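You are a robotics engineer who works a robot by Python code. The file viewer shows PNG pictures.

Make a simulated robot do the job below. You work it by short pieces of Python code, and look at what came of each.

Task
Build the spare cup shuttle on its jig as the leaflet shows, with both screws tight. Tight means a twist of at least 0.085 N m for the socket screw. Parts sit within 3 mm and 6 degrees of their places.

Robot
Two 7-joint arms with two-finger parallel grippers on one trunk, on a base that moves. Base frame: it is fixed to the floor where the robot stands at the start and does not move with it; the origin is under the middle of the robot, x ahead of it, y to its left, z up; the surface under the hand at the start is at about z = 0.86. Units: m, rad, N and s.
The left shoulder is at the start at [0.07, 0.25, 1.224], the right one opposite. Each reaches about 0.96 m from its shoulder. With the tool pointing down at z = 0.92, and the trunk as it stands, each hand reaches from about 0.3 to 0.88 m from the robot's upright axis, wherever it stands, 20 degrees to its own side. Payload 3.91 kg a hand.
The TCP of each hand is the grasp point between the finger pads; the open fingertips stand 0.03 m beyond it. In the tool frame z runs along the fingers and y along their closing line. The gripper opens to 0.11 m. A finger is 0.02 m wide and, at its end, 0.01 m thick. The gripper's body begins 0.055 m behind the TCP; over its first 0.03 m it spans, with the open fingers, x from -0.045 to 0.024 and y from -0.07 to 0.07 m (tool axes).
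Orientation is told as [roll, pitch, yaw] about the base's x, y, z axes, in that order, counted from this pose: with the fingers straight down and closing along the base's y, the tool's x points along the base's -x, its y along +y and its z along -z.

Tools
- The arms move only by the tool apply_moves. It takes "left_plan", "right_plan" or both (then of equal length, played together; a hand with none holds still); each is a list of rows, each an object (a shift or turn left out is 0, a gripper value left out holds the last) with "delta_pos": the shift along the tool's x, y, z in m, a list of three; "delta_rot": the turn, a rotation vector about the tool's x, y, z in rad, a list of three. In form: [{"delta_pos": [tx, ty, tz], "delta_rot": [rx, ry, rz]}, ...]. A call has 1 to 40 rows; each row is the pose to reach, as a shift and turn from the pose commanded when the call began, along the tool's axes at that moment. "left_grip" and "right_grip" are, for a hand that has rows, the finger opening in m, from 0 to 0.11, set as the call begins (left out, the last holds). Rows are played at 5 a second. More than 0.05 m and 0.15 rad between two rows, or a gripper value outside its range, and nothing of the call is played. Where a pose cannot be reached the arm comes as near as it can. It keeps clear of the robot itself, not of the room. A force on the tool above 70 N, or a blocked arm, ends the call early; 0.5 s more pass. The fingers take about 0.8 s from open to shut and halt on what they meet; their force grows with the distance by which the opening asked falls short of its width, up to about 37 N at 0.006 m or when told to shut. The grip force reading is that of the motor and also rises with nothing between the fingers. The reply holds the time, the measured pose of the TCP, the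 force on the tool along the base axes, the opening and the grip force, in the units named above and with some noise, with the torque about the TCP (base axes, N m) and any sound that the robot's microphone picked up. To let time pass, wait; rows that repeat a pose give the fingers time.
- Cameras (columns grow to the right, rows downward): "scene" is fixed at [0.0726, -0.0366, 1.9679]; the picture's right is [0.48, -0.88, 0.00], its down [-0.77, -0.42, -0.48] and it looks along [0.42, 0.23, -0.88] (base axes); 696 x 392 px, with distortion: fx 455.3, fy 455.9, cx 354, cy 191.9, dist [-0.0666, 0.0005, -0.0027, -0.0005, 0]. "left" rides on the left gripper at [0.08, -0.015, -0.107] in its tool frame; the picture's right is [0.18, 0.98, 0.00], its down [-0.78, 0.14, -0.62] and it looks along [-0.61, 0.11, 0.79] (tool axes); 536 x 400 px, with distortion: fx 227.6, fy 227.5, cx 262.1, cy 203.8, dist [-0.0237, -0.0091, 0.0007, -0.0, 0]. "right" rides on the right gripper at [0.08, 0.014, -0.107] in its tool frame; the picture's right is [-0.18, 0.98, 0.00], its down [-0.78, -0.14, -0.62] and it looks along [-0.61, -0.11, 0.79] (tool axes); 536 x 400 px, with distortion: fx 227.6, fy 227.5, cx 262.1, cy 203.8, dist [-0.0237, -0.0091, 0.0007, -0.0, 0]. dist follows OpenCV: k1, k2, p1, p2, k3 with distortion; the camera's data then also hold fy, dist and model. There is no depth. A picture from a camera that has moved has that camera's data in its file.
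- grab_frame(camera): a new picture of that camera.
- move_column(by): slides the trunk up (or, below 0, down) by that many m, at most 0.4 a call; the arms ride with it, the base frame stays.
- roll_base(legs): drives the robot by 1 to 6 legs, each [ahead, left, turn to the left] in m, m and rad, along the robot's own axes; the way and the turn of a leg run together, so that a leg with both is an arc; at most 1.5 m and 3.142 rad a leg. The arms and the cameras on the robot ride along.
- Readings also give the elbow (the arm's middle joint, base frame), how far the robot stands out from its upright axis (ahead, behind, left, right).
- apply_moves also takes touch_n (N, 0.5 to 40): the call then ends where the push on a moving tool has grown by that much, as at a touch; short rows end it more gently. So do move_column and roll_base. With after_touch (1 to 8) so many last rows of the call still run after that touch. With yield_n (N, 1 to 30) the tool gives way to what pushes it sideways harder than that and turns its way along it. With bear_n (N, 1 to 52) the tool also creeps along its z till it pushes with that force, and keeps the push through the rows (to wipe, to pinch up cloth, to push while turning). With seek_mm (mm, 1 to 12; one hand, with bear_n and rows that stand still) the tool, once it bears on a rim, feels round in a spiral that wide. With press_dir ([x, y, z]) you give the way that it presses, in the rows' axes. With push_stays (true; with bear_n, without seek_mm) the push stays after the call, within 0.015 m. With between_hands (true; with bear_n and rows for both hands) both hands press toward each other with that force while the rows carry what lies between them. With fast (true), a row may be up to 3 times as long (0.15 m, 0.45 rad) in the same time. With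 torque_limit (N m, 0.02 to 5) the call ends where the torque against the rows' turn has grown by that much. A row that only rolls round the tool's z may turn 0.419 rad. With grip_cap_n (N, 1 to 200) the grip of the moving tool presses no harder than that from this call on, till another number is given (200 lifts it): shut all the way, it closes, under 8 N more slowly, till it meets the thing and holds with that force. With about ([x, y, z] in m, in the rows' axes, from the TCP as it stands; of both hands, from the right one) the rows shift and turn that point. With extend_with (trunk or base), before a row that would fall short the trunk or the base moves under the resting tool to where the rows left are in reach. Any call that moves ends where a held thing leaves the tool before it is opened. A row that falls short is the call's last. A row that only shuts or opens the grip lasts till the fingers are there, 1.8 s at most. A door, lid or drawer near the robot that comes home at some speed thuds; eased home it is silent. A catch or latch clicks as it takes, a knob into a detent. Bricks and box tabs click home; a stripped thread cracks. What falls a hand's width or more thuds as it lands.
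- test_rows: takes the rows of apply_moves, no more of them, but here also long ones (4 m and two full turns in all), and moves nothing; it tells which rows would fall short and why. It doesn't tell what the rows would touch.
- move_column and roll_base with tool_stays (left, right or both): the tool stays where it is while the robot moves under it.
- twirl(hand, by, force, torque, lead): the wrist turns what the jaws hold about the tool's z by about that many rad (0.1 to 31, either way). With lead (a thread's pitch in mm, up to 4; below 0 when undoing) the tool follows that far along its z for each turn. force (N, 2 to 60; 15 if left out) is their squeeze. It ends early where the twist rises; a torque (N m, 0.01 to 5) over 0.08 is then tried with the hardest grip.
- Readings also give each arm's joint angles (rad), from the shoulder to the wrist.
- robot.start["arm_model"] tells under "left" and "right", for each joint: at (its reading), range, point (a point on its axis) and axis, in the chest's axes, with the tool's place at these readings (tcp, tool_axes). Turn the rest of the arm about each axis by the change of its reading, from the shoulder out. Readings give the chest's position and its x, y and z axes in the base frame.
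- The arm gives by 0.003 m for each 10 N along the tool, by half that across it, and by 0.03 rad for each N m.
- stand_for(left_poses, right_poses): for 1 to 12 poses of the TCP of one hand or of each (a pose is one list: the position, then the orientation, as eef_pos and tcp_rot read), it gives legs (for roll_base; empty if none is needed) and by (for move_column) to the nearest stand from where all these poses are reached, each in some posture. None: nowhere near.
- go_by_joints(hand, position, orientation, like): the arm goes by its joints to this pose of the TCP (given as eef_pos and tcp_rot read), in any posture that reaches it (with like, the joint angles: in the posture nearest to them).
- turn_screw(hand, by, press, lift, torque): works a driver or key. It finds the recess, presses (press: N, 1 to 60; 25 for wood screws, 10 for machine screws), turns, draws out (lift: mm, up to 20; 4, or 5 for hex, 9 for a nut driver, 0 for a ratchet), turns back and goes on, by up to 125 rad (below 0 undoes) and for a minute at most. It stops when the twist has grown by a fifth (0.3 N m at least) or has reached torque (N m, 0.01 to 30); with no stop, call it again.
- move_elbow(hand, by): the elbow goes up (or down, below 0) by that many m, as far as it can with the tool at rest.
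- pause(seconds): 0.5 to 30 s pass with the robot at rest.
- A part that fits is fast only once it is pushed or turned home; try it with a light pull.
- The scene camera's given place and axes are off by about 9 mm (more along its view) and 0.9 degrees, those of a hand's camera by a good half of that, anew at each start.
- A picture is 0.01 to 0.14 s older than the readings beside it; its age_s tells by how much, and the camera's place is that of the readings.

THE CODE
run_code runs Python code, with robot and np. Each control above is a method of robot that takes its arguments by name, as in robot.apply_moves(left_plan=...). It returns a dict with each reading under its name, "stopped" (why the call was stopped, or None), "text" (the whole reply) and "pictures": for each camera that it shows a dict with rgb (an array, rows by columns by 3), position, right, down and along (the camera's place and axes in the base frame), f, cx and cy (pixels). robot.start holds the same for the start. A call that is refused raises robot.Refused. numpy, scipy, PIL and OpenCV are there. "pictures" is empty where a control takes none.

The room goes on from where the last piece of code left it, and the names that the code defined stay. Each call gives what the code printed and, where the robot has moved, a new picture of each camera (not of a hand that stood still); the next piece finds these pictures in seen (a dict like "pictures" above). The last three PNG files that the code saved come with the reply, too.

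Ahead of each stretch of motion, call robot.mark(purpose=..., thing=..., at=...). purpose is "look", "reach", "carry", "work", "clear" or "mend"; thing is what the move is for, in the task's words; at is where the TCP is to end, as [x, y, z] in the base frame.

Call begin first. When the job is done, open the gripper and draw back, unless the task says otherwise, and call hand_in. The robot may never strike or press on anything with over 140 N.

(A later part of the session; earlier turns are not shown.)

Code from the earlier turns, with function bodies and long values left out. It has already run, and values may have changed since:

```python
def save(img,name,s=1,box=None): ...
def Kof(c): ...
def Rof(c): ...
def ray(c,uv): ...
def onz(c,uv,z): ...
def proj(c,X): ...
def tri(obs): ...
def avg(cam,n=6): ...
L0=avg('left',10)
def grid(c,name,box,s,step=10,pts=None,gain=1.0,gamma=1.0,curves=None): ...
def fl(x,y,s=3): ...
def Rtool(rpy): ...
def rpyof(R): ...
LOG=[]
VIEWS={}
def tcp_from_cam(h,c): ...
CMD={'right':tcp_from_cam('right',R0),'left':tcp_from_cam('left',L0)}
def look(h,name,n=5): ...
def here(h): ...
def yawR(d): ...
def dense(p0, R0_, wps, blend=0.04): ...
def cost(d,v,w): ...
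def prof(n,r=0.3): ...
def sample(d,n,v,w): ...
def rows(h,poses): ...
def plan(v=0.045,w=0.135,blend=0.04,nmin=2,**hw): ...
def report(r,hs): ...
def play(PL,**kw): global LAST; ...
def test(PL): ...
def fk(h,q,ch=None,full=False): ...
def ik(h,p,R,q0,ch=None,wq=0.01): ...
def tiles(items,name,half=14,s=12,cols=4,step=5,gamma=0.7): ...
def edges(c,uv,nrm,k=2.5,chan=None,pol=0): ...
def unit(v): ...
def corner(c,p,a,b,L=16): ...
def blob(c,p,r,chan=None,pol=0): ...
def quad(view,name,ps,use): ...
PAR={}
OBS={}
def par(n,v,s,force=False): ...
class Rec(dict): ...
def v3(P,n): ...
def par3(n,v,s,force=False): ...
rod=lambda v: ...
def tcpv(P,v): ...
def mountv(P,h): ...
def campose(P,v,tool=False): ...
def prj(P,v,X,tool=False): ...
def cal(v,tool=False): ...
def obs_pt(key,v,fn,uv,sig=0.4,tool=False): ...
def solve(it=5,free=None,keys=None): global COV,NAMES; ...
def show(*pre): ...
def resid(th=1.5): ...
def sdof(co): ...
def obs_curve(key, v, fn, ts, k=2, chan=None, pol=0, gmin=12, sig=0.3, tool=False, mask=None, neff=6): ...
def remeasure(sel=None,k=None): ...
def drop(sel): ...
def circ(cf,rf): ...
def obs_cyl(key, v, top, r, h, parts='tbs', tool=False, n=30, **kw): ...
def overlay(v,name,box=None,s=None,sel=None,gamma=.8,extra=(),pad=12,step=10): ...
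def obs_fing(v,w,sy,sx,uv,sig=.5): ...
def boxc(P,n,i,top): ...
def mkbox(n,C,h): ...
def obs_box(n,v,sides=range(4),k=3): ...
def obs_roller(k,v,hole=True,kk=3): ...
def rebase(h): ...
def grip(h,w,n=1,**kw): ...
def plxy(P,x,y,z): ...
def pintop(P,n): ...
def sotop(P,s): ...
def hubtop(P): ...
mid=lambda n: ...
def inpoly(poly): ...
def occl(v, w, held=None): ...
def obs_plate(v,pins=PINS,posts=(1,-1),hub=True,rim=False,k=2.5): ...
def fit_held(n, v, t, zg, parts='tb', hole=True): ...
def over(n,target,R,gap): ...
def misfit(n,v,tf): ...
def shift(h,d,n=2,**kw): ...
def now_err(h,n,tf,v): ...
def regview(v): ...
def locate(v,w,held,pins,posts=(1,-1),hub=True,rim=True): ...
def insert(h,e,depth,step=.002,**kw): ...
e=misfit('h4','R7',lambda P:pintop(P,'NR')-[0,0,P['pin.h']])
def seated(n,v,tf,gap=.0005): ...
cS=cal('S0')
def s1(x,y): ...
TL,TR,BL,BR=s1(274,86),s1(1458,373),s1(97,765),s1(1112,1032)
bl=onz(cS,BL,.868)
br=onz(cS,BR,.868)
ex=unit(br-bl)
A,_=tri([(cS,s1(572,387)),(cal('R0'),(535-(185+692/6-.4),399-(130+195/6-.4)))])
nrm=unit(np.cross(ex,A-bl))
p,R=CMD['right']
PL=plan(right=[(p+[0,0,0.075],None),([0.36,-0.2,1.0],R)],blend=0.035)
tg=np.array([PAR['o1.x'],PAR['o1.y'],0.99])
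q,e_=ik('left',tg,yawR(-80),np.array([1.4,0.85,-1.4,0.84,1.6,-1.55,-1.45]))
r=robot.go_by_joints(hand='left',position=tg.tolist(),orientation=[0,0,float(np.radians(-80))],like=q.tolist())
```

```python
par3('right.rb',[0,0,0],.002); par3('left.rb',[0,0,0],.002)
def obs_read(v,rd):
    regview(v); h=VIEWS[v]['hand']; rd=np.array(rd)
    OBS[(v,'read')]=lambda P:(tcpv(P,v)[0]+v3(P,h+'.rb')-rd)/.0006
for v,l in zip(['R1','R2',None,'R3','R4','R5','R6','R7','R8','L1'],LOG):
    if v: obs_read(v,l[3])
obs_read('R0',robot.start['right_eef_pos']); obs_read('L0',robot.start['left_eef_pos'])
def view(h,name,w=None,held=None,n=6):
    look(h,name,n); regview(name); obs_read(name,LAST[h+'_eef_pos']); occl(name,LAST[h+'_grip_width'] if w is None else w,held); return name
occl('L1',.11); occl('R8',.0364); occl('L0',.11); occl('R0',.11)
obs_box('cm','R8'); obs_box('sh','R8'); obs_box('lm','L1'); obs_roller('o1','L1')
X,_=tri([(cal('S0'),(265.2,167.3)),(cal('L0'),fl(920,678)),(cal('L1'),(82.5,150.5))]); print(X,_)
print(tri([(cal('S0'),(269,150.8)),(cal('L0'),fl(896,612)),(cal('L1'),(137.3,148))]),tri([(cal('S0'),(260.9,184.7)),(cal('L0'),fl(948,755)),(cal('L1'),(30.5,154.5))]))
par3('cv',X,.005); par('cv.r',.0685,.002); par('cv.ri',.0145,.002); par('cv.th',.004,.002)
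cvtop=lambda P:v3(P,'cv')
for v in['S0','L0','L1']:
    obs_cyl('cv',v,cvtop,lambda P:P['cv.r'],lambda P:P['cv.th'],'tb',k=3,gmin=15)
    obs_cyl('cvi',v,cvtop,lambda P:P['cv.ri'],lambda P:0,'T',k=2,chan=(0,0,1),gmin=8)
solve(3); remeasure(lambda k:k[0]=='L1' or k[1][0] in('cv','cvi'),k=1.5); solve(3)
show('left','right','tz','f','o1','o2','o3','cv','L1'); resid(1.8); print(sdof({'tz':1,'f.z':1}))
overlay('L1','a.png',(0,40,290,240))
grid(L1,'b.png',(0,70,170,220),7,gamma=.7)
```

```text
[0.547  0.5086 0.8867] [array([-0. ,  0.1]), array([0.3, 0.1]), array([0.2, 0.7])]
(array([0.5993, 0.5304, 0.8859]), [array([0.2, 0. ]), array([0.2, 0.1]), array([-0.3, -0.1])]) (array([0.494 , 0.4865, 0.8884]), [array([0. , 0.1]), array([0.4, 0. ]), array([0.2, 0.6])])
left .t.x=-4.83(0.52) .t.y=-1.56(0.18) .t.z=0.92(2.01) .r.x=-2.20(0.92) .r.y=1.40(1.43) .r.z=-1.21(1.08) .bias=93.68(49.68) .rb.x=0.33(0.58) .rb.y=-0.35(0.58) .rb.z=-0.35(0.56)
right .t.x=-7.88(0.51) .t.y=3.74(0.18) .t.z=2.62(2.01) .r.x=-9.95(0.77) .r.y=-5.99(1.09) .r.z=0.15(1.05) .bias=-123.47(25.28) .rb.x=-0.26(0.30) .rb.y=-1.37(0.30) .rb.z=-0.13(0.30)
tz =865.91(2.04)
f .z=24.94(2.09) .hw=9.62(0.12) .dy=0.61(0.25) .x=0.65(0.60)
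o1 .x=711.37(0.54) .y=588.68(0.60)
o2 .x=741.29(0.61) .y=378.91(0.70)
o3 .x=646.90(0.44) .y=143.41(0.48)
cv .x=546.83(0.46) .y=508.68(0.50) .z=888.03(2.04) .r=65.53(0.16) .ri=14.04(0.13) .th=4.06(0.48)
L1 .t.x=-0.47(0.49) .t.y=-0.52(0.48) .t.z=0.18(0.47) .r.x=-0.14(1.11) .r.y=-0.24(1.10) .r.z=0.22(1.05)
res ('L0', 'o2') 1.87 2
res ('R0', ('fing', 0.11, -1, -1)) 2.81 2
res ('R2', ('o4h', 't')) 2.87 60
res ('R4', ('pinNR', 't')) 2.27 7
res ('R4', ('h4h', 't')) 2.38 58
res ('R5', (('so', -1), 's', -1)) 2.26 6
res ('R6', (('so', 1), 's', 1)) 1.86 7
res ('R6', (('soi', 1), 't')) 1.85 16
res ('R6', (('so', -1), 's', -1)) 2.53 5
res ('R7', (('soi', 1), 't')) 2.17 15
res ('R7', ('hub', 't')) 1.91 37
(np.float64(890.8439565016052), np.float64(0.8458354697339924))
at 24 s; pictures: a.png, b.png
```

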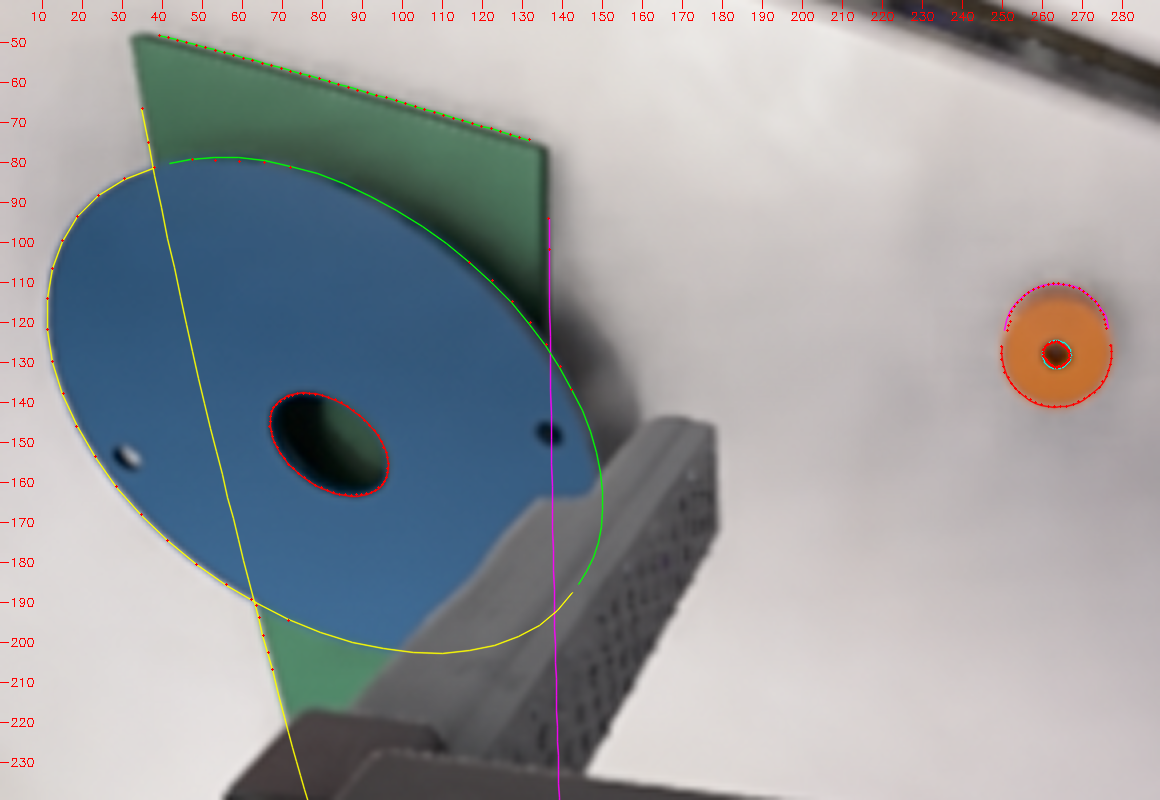

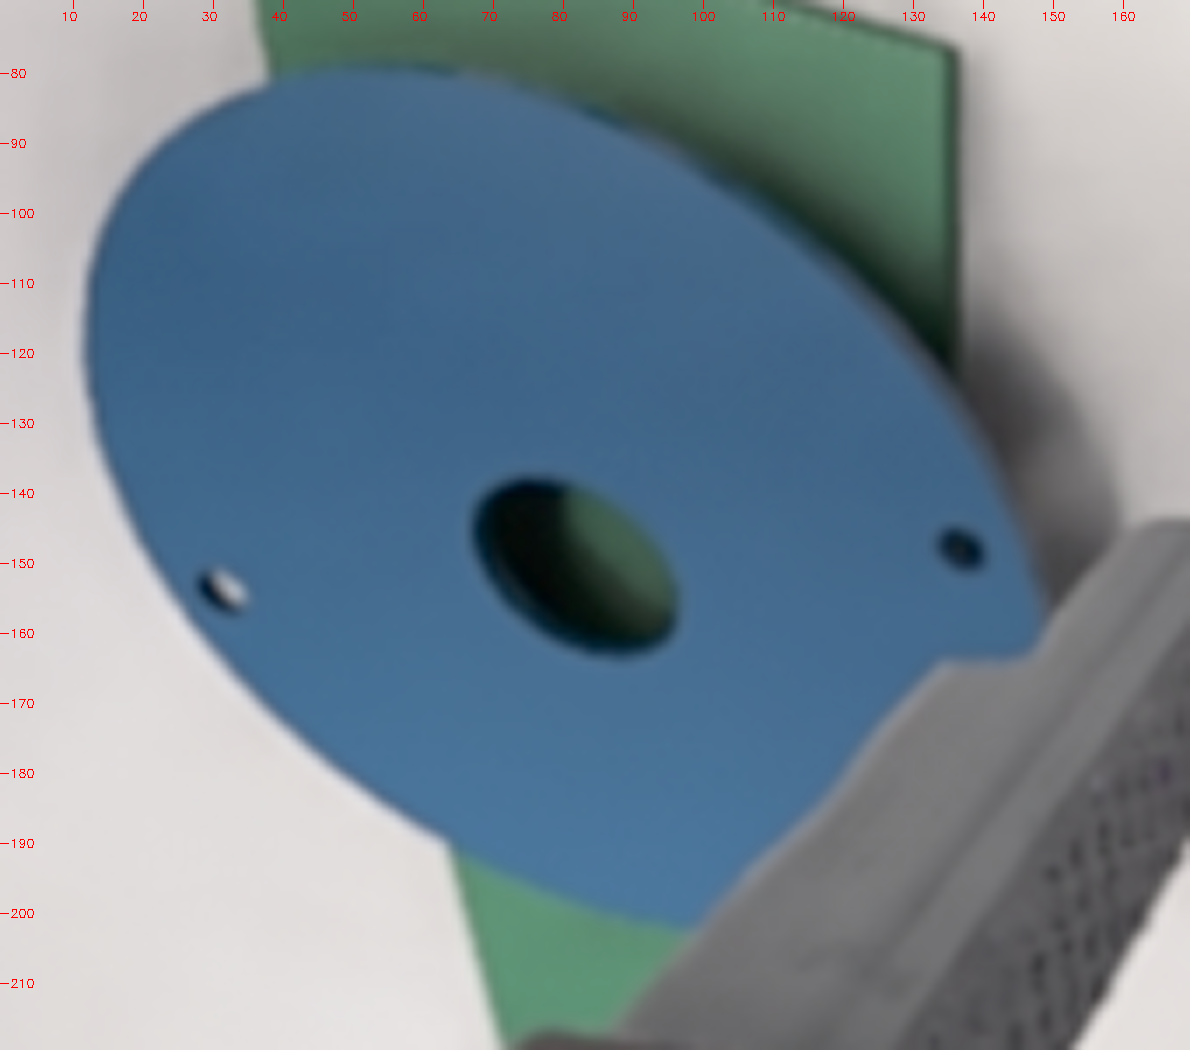

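```python
Y=yawR(-80)
play(plan(left=[([PAR['o1.x'],PAR['o1.y'],0.8952],Y)],v=0.022),left_grip=0.04)
view('left','L2'); obs_roller('o1','L2'); obs_box('lm','L2')
obs_cyl('cv','L2',cvtop,lambda P:P['cv.r'],lambda P:P['cv.th'],'tb',k=3,gmin=15); obs_cyl('cvi','L2',cvtop,lambda P:P['cv.ri'],lambda P:0,'T',k=2,chan=(0,0,1),gmin=8)
solve(3); remeasure(lambda k:k[0]=='L2',k=1.5); solve(2)
p,R=tcpv(PAR,'L2'); d=(np.array([PAR['o1.x'],PAR['o1.y'],PAR['tz']])-p)@R; print('roller in tool',d*1e3)
if abs(d[0])<.003 and abs(d[1])<.003: grip('left',0.0,grip_cap_n=22)
view('left','L3',held=(.014,.016,.03)); obs_box('lm','L3'); obs_cyl('cv','L3',cvtop,lambda P:P['cv.r'],lambda P:P['cv.th'],'tb',k=2,gmin=15); solve(2)
zg=tcpv(PAR,'L3')[0][2]; print(zg,fit_held('h1','L3','or',zg))
overlay('L3','a.png',sel=lambda k:k[0] in('h1','h1h'))
grid(L2,'b.png',(0,90,170,260),6,gamma=.6)
```

```text
left t 25.6 cam-tcp [0.7109 0.5905 0.8943] [ -0.03   0.26 -80.08] | read [0.7108, 0.5901, 0.8947] | -cmd mm [-0.5  1.8 -0.9] 
   F [-0.3, 0.1, -0.1] M [-0.02, -0.02, 0.01] w 0.0393 gf 0.1 q [1.278, 0.824, -1.349, 0.73, 1.435, -1.422, -1.503]
roller in tool [-1.626   0.9552 29.2528]
left t 26.6 cam-tcp [0.7101 0.5908 0.8946] [ -0.21   0.03 -80.09] | read [0.7114, 0.5893, 0.8949] | -cmd mm [-1.3  2.1 -0.6] 
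   F [0.3, -0.3, -0.5] M [-0.02, -0.02, 0.01] w 0.0254 gf 21.8 q [1.278, 0.82, -1.349, 0.724, 1.435, -1.428, -1.506]
0.8951183734245568 [-0.0015 -0.0001  0.0289]
at 27 s; pictures: scene, left, a.png, b.png
```

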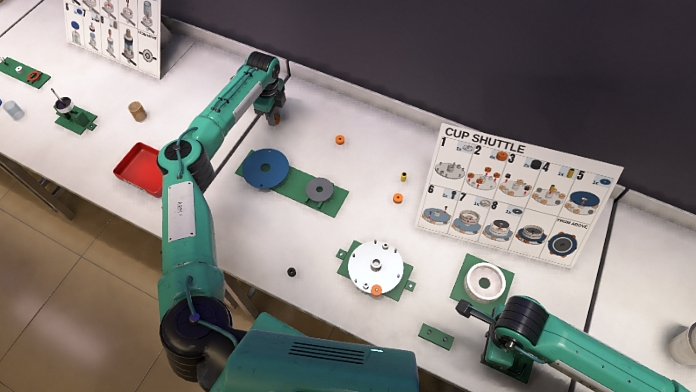

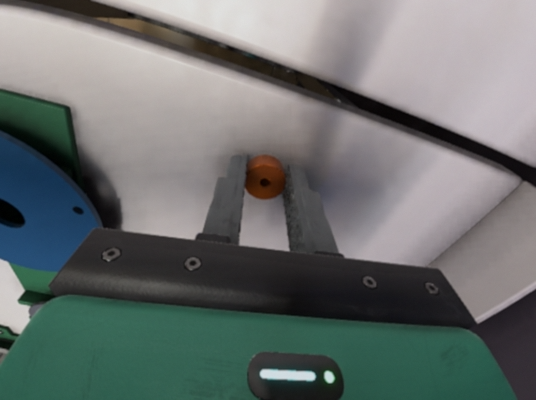

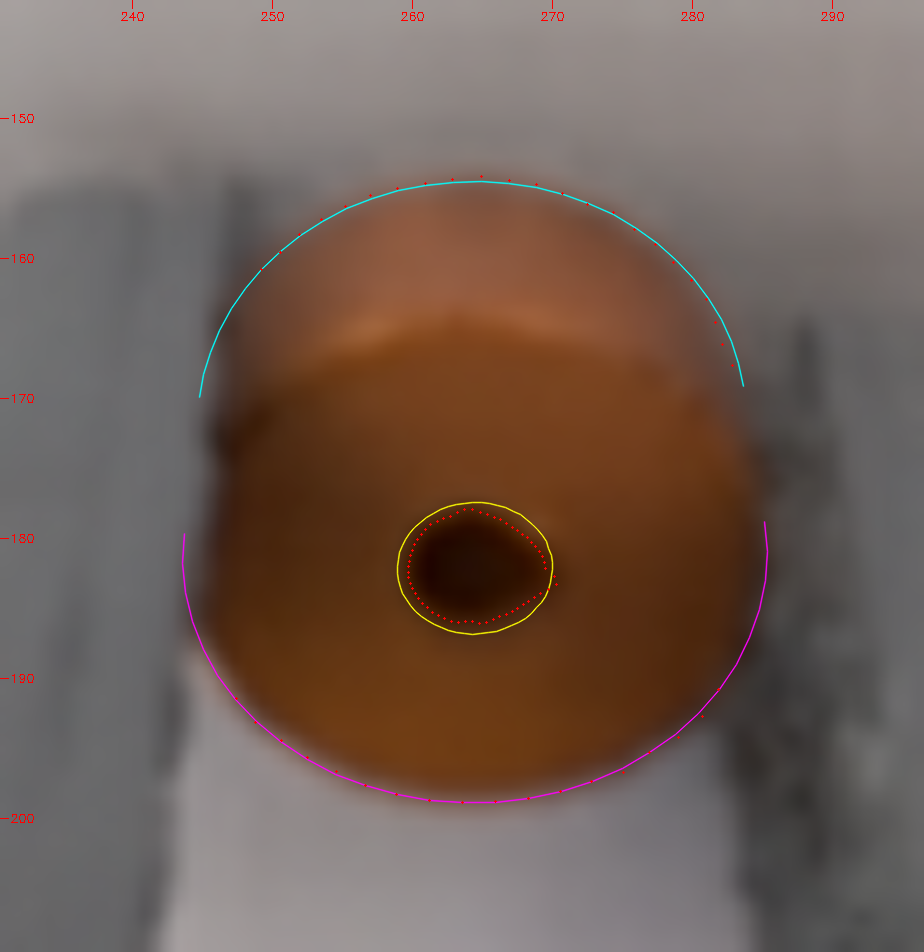

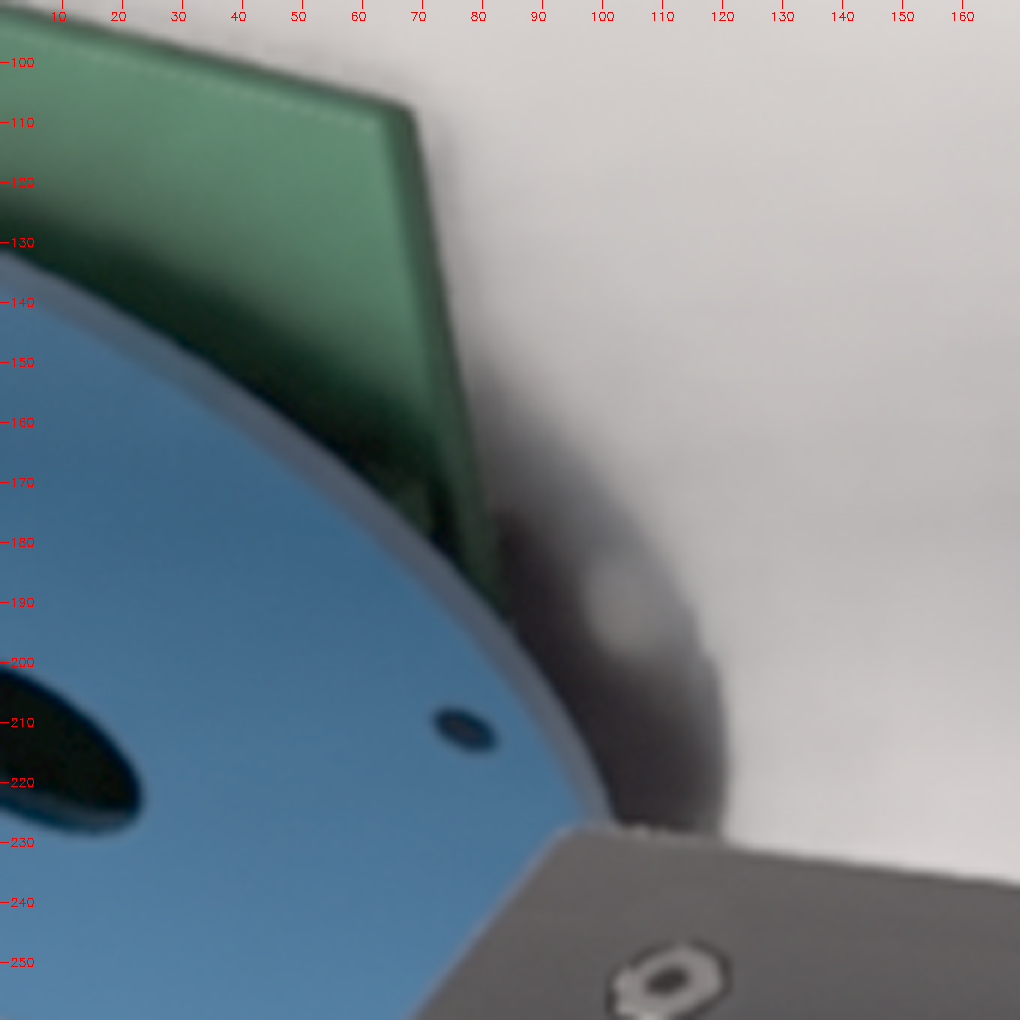

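```python
def carry_to_pin(h,n,pin,v,R,pins,posts=(1,-1),t='or',gap=.006,via=None,up=0.975):
    tg=over(n,pintop(PAR,pin),R,gap); p=CMD[h][0]
    robot.mark(purpose='carry',thing='orange roller' if t=='or' else 'black roller',at=(tg-[0,0,gap+PAR['pin.h']]).tolist())
    d=unit((tg-p)*[1,1,0])
    wps=[([p[0]+d[0]*.01,p[1]+d[1]*.01,up],CMD[h][1])]+(via or [])+[([tg[0]-d[0]*.008,tg[1]-d[1]*.008,up+.005],R),(tg,R)]
    PL=plan(**{h:wps},blend=0.05); PL[h]+=[PL[h][-1]]
    tr=robot.test_rows(**{h+'_plan':rows(h,PL[h])})
    if 'every row' not in tr['text']: print(tr['text']); return
    play(PL); view(h,v); locate(v,LAST[h+'_grip_width'],(PAR[t+'.r']+.002,.016,.03),pins,posts)
    return misfit(n,v,lambda P:pintop(P,pin))
CMD['left']=(CMD['left'][0]+[-.0005,.0012,0],Y)
e=carry_to_pin('left','h1','FR','L4',Y,['FL','NL','L','R'])
show('left','pl','L4','h1'); print(tcpv(PAR,'L4')[0]-CMD['left'][0]); overlay('L4','a.png',(20,0,340,230))
```

```text
left t 32.0 cam-tcp [0.4925 0.0795 0.9401] [ -0.3    0.13 -80.18] | read [0.4936, 0.0779, 0.9416] | -cmd mm [-2.  -0.4 -0.1] 
   F [1.1, 1.4, -0.2] M [0.0, 0.0, 0.01] w 0.0254 gf 22.0 q [1.267, 0.543, -1.463, 1.962, 1.312, -1.621, 0.002]
target - held (mm) [ 2.03  1.16 -6.85] +- [0.17 0.33 0.61]
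left .t.x=-4.75(0.47) .t.y=-1.64(0.16) .t.z=0.79(1.97) .r.x=-2.39(0.81) .r.y=0.71(1.12) .r.z=-2.00(0.88) .bias=44.93(32.42) .rb.x=0.65(0.38) .rb.y=-0.69(0.37) .rb.z=-0.02(0.36)
pl .x=436.14(0.27) .y=103.71(0.46) .z=892.05(2.02) .a=45.23(0.96) .r=68.93(0.21)
L4 .t.x=0.23(0.32) .t.y=-0.73(0.27) .t.z=1.03(0.28) .r.x=-0.05(1.11) .r.y=0.28(1.05) .r.z=0.90(0.98)
h1 .x=-1.50(0.51) .y=-0.11(0.16) .z=29.07(2.03)
[-0.0018 -0.0011  0.0009]
at 32 s; pictures: scene, left, a.png
```

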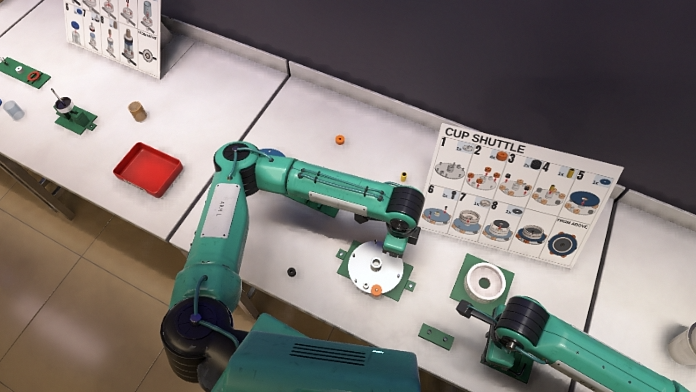

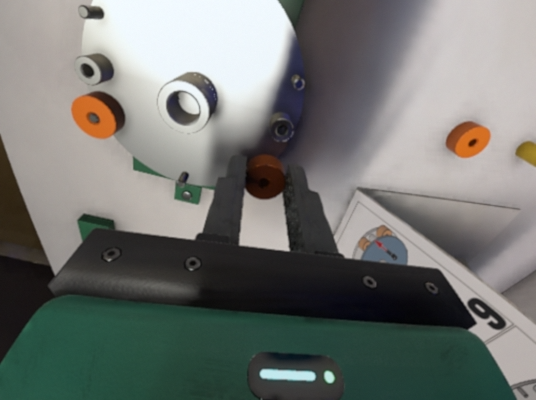

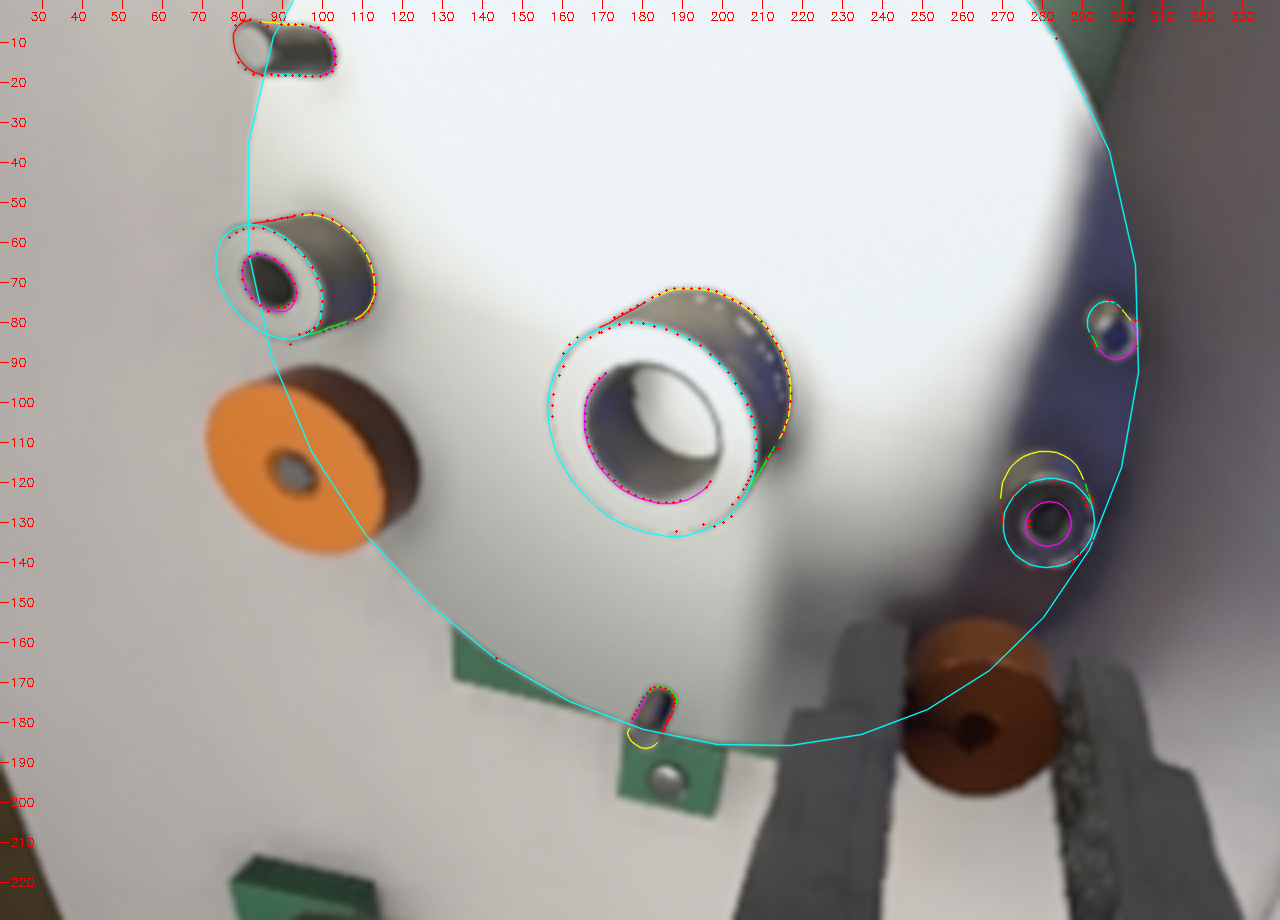

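```python
def insert(h,e,depth,step=.0025,**kw):
    p,R=CMD[h]; p=p+[e[0],e[1],0]; g=-e[2]; a=max(g-.003,.0005); tot=g+depth; n=int(np.ceil((tot-a)/step))
    return play({h:[(p-[0,0,a*.6],R),(p-[0,0,a],R)]+[(p-[0,0,a+(tot-a)*(i+1)/n],R) for i in range(n)]},**kw)
def seat_on_pin(h,n,pin,v,e,pins,posts=(1,-1),t='or'):
    r=insert(h,e,PAR['pin.h']+.0003,touch_n=5)
    view(h,v); locate(v,LAST[h+'_grip_width'],(PAR[t+'.r']+.002,.016,.03),pins,posts)
    e=misfit(n,v,lambda P:pintop(P,pin)-[0,0,P['pin.h']]); grid(VIEWS[v],'a.png',(200,100,330,220),8,gamma=.6); return e
obs_roller('o3','L4')
e=seat_on_pin('left','h1','FR','L5',e*[.9,.9,1],['FL','NL','R'])
```

```text
STOPPED: stopped in row 6 (left hand): the force on the tool changed by as much as was asked; the commanded pose now lies on the row's line, as far along as the tool got
left t 33.6 cam-tcp [0.4941 0.0803 0.9341] [ -0.49   0.23 -80.14] | read [0.4963, 0.0794, 0.9334] | -cmd mm [-2.3 -0.6 14.1] 
   F [-3.2, 0.0, 0.5] M [0.02, 0.1, -0.02] w 0.0254 gf 21.6 q [1.257, 0.545, -1.468, 1.95, 1.304, -1.613, -0.012]
target - held (mm) [ -0.27  -0.54 -13.17] +- [0.17 0.33 0.6 ]
at 34 s; pictures: scene, left, a.png
```

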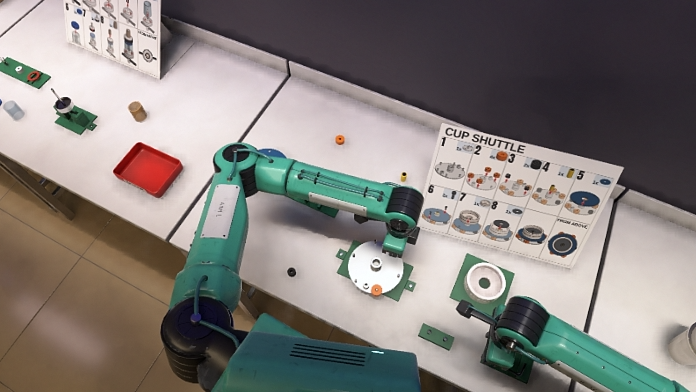

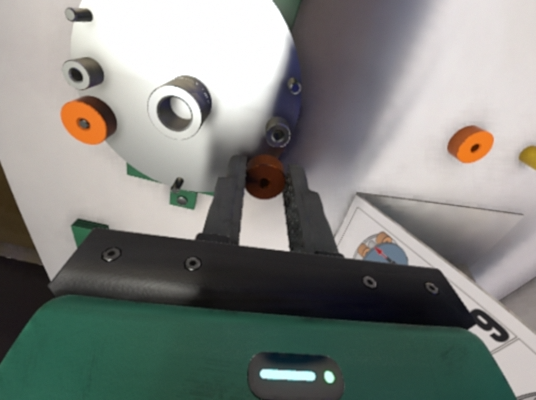

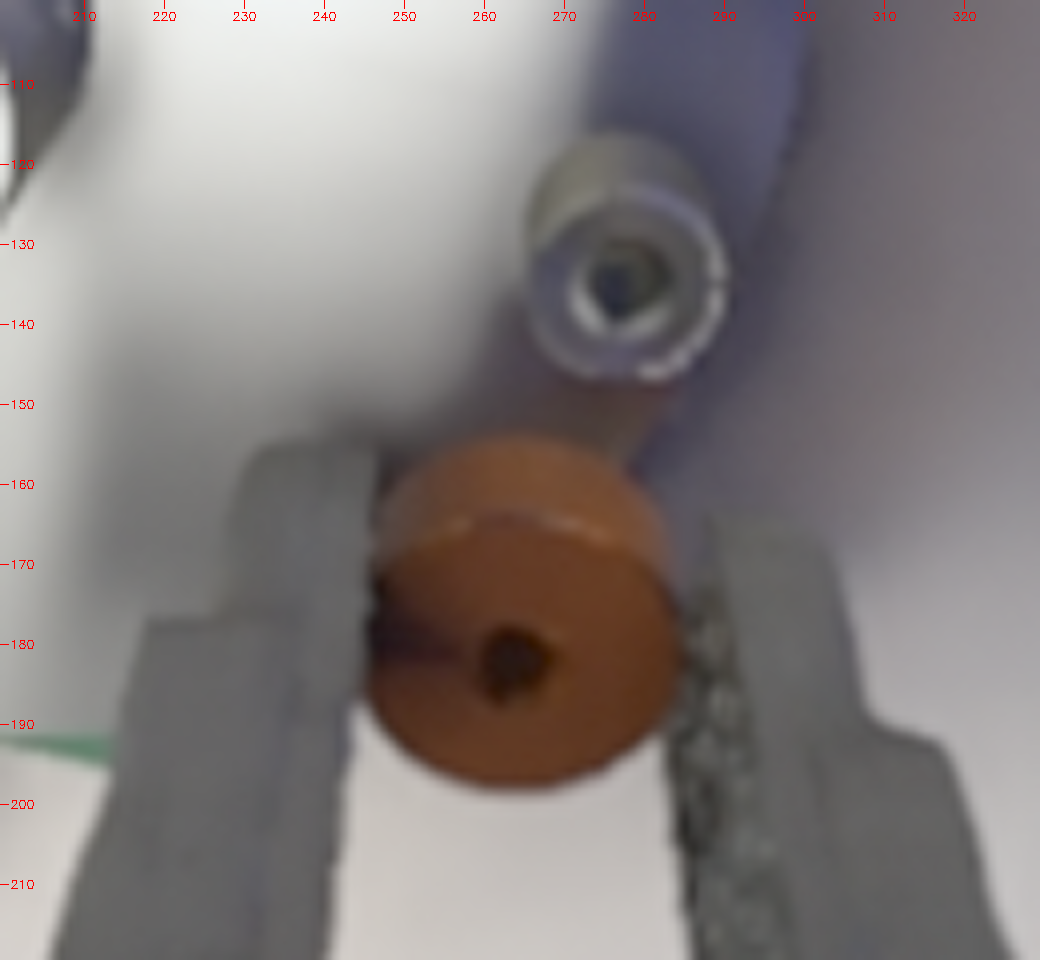

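```python
CMD['left']=(tcpv(PAR,'L5')[0]+[.0006,0,0],Y)
p=CMD['left'][0]+[-.0009,-.0005,0]
r=play({'left':[(p+[0,0,.0002],Y)]*2+[(p-[0,0,.0133*(i+1)/7],Y) for i in range(7)]},touch_n=7)
view('left','L6'); locate('L6',.0254,(.015,.016,.03),['FL','NL','R'])
e=misfit('h1','L6',lambda P:pintop(P,'FR')-[0,0,P['pin.h']]); grid(L6,'a.png',(200,100,330,220),8,gamma=.6)
```

```text
left t 35.6 cam-tcp [0.4947 0.0808 0.9212] [ -0.4    0.2  -80.14] | read [0.495, 0.0792, 0.9212] | -cmd mm [-0.1  0.8  0.2] 
   F [-3.1, 1.8, 4.0] M [0.0, 0.07, 0.0] w 0.0254 gf 21.2 q [1.239, 0.543, -1.478, 1.939, 1.281, -1.597, -0.017]
target - held (mm) [ 0.03 -0.22 -0.74] +- [0.16 0.32 0.58]
at 36 s; pictures: scene, left, a.png
```

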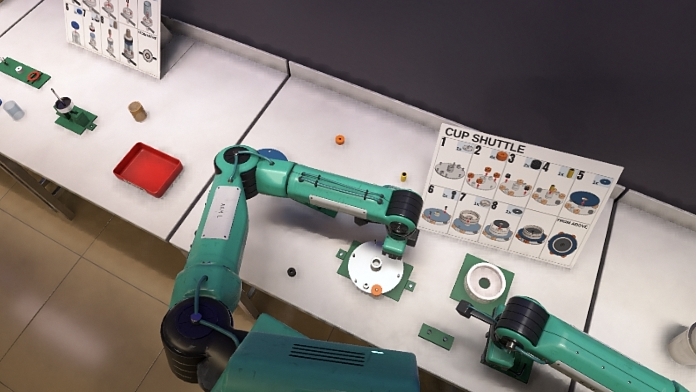

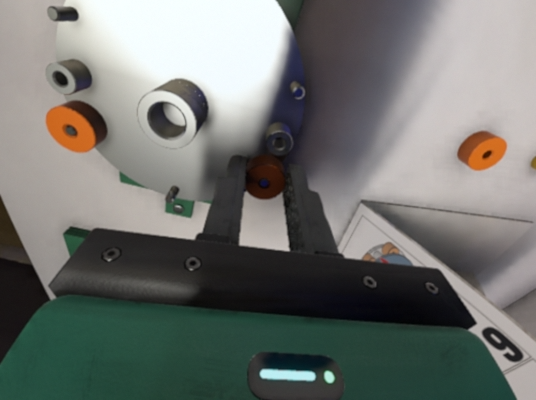

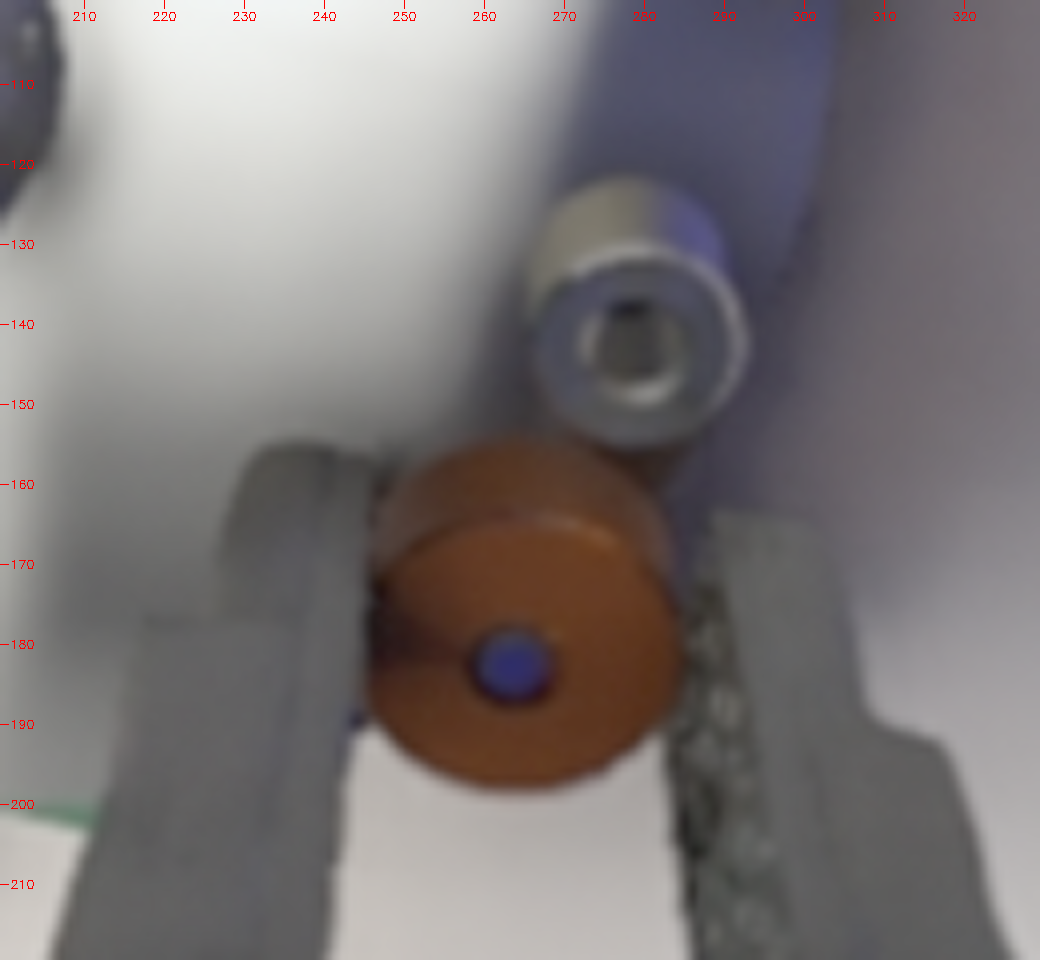

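```python
seated('h1','L6',lambda P:pintop(P,'FR')-[0,0,P['pin.h']],0); obs_roller('o3','L6'); solve(2); show('o3','tz','f','pl','or')
HQ={}
def campose(P,v,tool=False):
    c=VIEWS[v]; h=c['hand']
    if h=='scene':
        if 'R' not in c: c['R']=Rof(c)
        return c['position']+v3(P,'scene.t'),rod(v3(P,'scene.r'))@c['R']
    t,M=mountv(P,h)
    if tool:
        Q=HQ.get(tool); return (t,M) if Q is None else (Q.T@t,Q.T@M)
    p,R=tcpv(P,v); return p+R@t,R@M
def hv(P,n): return HQ.get(n,np.eye(3))@v3(P,n)
def fit_held(n,v,t,zg,parts='tb',hole=True,x0=0,rfrac=.88):
    par(n+'.x',x0,.004,True); par(n+'.y',0,.0005,True); par(n+'.z',zg-PAR['tz'],.01,True)
    OBS[('g',n)]=lambda P:np.array([(P[n+'.z']+P['tz']-tcpv(P,v)[0][2])/.0003])
    top=lambda P:[P[n+'.x'],P[n+'.y'],P[n+'.z']-P[t+'.h']]
    c0=prj(PAR,v,top(PAR),n)[0]; rr=PAR[t+'.r']*1580
    mk=lambda m:np.abs(m[:,0]-c0[0])<rr*rfrac
    for k in(3.5,2,1.5):
        obs_cyl(n,v,top,lambda P:P[t+'.r'],lambda P:P[t+'.h'],parts,tool=n,k=k,gmin=6,mask=mk)
        solve(3,free=lambda a:a.startswith(n+'.'),keys=lambda k:k[0] in(v,'g'))
    return v3(PAR,n)
def over(n,target,R,gap): return np.array(target)+[0,0,gap]-R@hv(PAR,n)
def misfit(n,v,tf):
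    f=lambda P:(lambda p,R:tf(P)-(p+R@hv(P,n)))(*tcpv(P,v))
    rc=Rec(PAR); e=f(rc); J=np.zeros((3,len(NAMES)))
    for a in rc.u:
        if a in NAMES:
            o=PAR[a]; PAR[a]=o+1e-6; J[:,NAMES.index(a)]=(f(PAR)-e)/1e-6; PAR[a]=o
    print('target - held (mm)',(e*1e3).round(2),'+-',(np.sqrt(np.diag(J@COV@J.T))*1e3).round(2),' tcp-cmd',((tcpv(PAR,v)[0]-CMD[VIEWS[v]['hand']][0])*1e3).round(1)); return e
def seated(n,v,tf,gap=.0):
    OBS[('g',n,'seat')]=lambda P:(lambda p,R:(tf(P)+[0,0,gap]-(p+R@hv(P,n)))/[.0003,.0003,.0005])(*tcpv(P,v))
def lean(yaw,d): return yawR(yaw)@rod([0,-np.radians(d),0])
def tip_at(X,R): return np.array(X)-R@[0,0,PAR['f.z']]
def leave_and_reach(h,wps,w,hold=2,blend=.04):
    PL=plan(**{h:wps},blend=blend); PL[h]=[CMD[h]]*hold+PL[h]
    tr=robot.test_rows(**{h+'_plan':rows(h,PL[h])})
    if 'every row' not in tr['text']: print(tr['text']); return
    return play(PL,**{h+'_grip':w})
T3=lean(-80,10); tg=tip_at([PAR['o3.x'],PAR['o3.y'],PAR['tz']+.0042],T3); print(tg,T3[:,2])
robot.mark(purpose='reach',thing='orange roller',at=tg.tolist())
p=CMD['left'][0]
leave_and_reach('left',[(p+[0,0,.05],Y),([.52,.15,.975],T3),([tg[0]-.002,tg[1]+.012,.965],T3),(tg+[0,.002,.022],T3)],0.037,blend=.03)
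view('left','L7'); obs_roller('o3','L7',False); solve(2)
print(tcpv(PAR,'L7')[0]-CMD['left'][0]); show('o3')
```

```text
o3 .x=646.66(0.35) .y=143.67(0.43)
tz =865.20(1.98)
f .z=24.55(2.04) .hw=9.62(0.12) .dy=0.58(0.24) .x=0.92(0.54)
pl .x=436.14(0.22) .y=103.84(0.41) .z=891.81(2.00) .a=45.87(0.80) .r=69.04(0.16)
or .h=12.39(0.16) .r=13.31(0.05)
[0.6459 0.1479 0.8936] [ 0.0302 -0.171  -0.9848]
left t 39.3 cam-tcp [0.6462 0.1505 0.9125] [ -0.06  -9.99 -80.13] | read [0.6478, 0.1486, 0.9138] | -cmd mm [ 0.3  0.6 -3. ] 
   F [-0.1, 0.2, 0.2] M [0.0, -0.01, 0.04] w 0.0364 gf 0.0 q [1.229, 0.602, -1.368, 1.531, 1.374, -1.407, -0.504]
[ 0.0007 -0.0002 -0.0019]
o3 .x=646.69(0.32) .y=143.69(0.43)
at 39 s; pictures: scene, left
```

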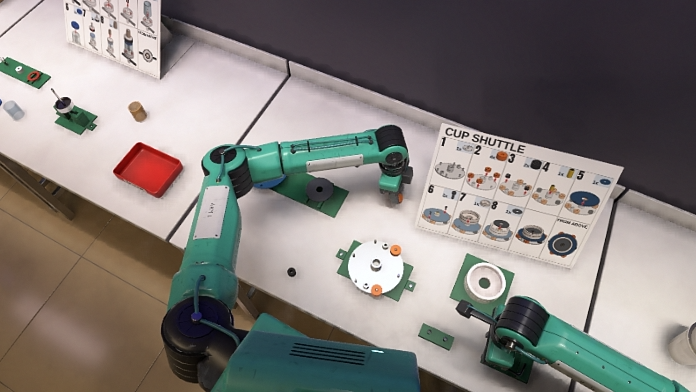

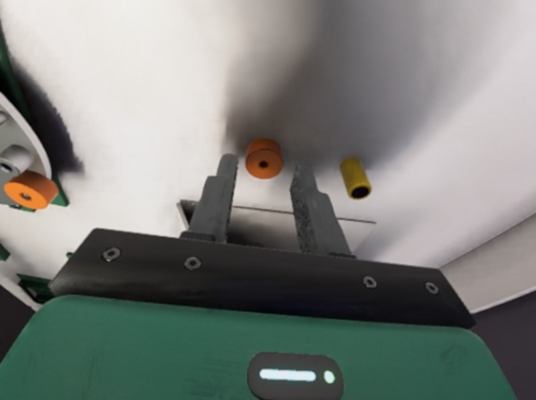

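```python
def sync(v,a=1.):
    h=VIEWS[v]['hand']; CMD[h]=(CMD[h][0]*(1-a)+a*tcpv(PAR,v)[0],CMD[h][1])
par('y.x',.7095,.004);par('y.y',.158,.004);par('ye.r',.0075,.002);par('ye.h',.03,.004)
ytop=lambda P:[P['y.x'],P['y.y'],P['tz']+P['ye.h']]
for v in['L0','L7']: obs_cyl('y',v,ytop,lambda P:P['ye.r'],lambda P:P['ye.h'],'tbs',n=12,k=3,chan=(0,0,1))
solve(2); remeasure(lambda k:k[1][0]=='y',k=1.5); solve(2); show('y','ye')
sync('L7',.8)
play(plan(left=[(tg,T3)],v=.012)); view('left','L8'); obs_roller('o3','L8',False); obs_cyl('y','L8',ytop,lambda P:P['ye.r'],lambda P:P['ye.h'],'tbs',n=12,k=2,chan=(0,0,1)); solve(2)
p,R=tcpv(PAR,'L8'); print('tip above table',(p+R@[0,0,PAR['f.z']]-[PAR['o3.x'],PAR['o3.y'],PAR['tz']])*1e3)
grip('left',0.0)
view('left','L9',held=(.015,.014,.032)); obs_cyl('y','L9',ytop,lambda P:P['ye.r'],lambda P:P['ye.h'],'tbs',n=12,k=2,chan=(0,0,1)); solve(2)
p,R=tcpv(PAR,'L9'); HQ['h3']=R.T@Y
print(fit_held('h3','L9','or',p[2],x0=-.0043))
overlay('L9','b.png',sel=lambda k:k[0] in('h3','y'))
e=carry_to_pin('left','h3','FL','L10',T3,['NL','L','R'],up=.965)
overlay('L10','a.png',(20,0,340,230))
```

```text
y .x=711.56(0.46) .y=157.86(0.48)
ye .r=7.64(0.09) .h=28.13(0.31)
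left t 40.2 cam-tcp [0.6445 0.1491 0.8927] [ -0.02  -9.83 -80.21] | read [0.6467, 0.1473, 0.8938] | -cmd mm [-1.4  1.2 -0.9] 
   F [-0.5, 0.9, 0.5] M [-0.01, -0.01, -0.02] w 0.0364 gf 0.0 q [1.201, 0.595, -1.377, 1.517, 1.351, -1.381, -0.51]
tip above table [-0.7046  0.3875  4.7387]
left t 41.2 cam-tcp [0.645  0.1477 0.8941] [ -0.02  -9.85 -80.11] | read [0.647, 0.1476, 0.894] | -cmd mm [-0.9 -0.2  0.5] 
   F [-0.9, -0.2, 0.1] M [-0.02, -0.01, 0.02] w 0.0255 gf 21.3 q [1.203, 0.593, -1.377, 1.513, 1.353, -1.382, -0.511]
[-0.005  -0.0001  0.0299]
left t 43.2 cam-tcp [0.4897 0.1416 0.9396] [ -0.19  -9.82 -80.2 ] | read [0.4914, 0.1391, 0.9391] | -cmd mm [-1.7  2.3  0.1] 
   F [0.3, 0.7, 0.2] M [0.03, 0.01, 0.01] w 0.0255 gf 21.2 q [1.189, 0.78, -1.381, 2.065, 1.319, -1.452, -0.147]
target - held (mm) [ 1.15 -1.47 -7.62] +- [0.19 0.38 0.49]  tcp-cmd [-1.1  1.5  1.4]
at 43 s; pictures: scene, left, b.png, a.png
```

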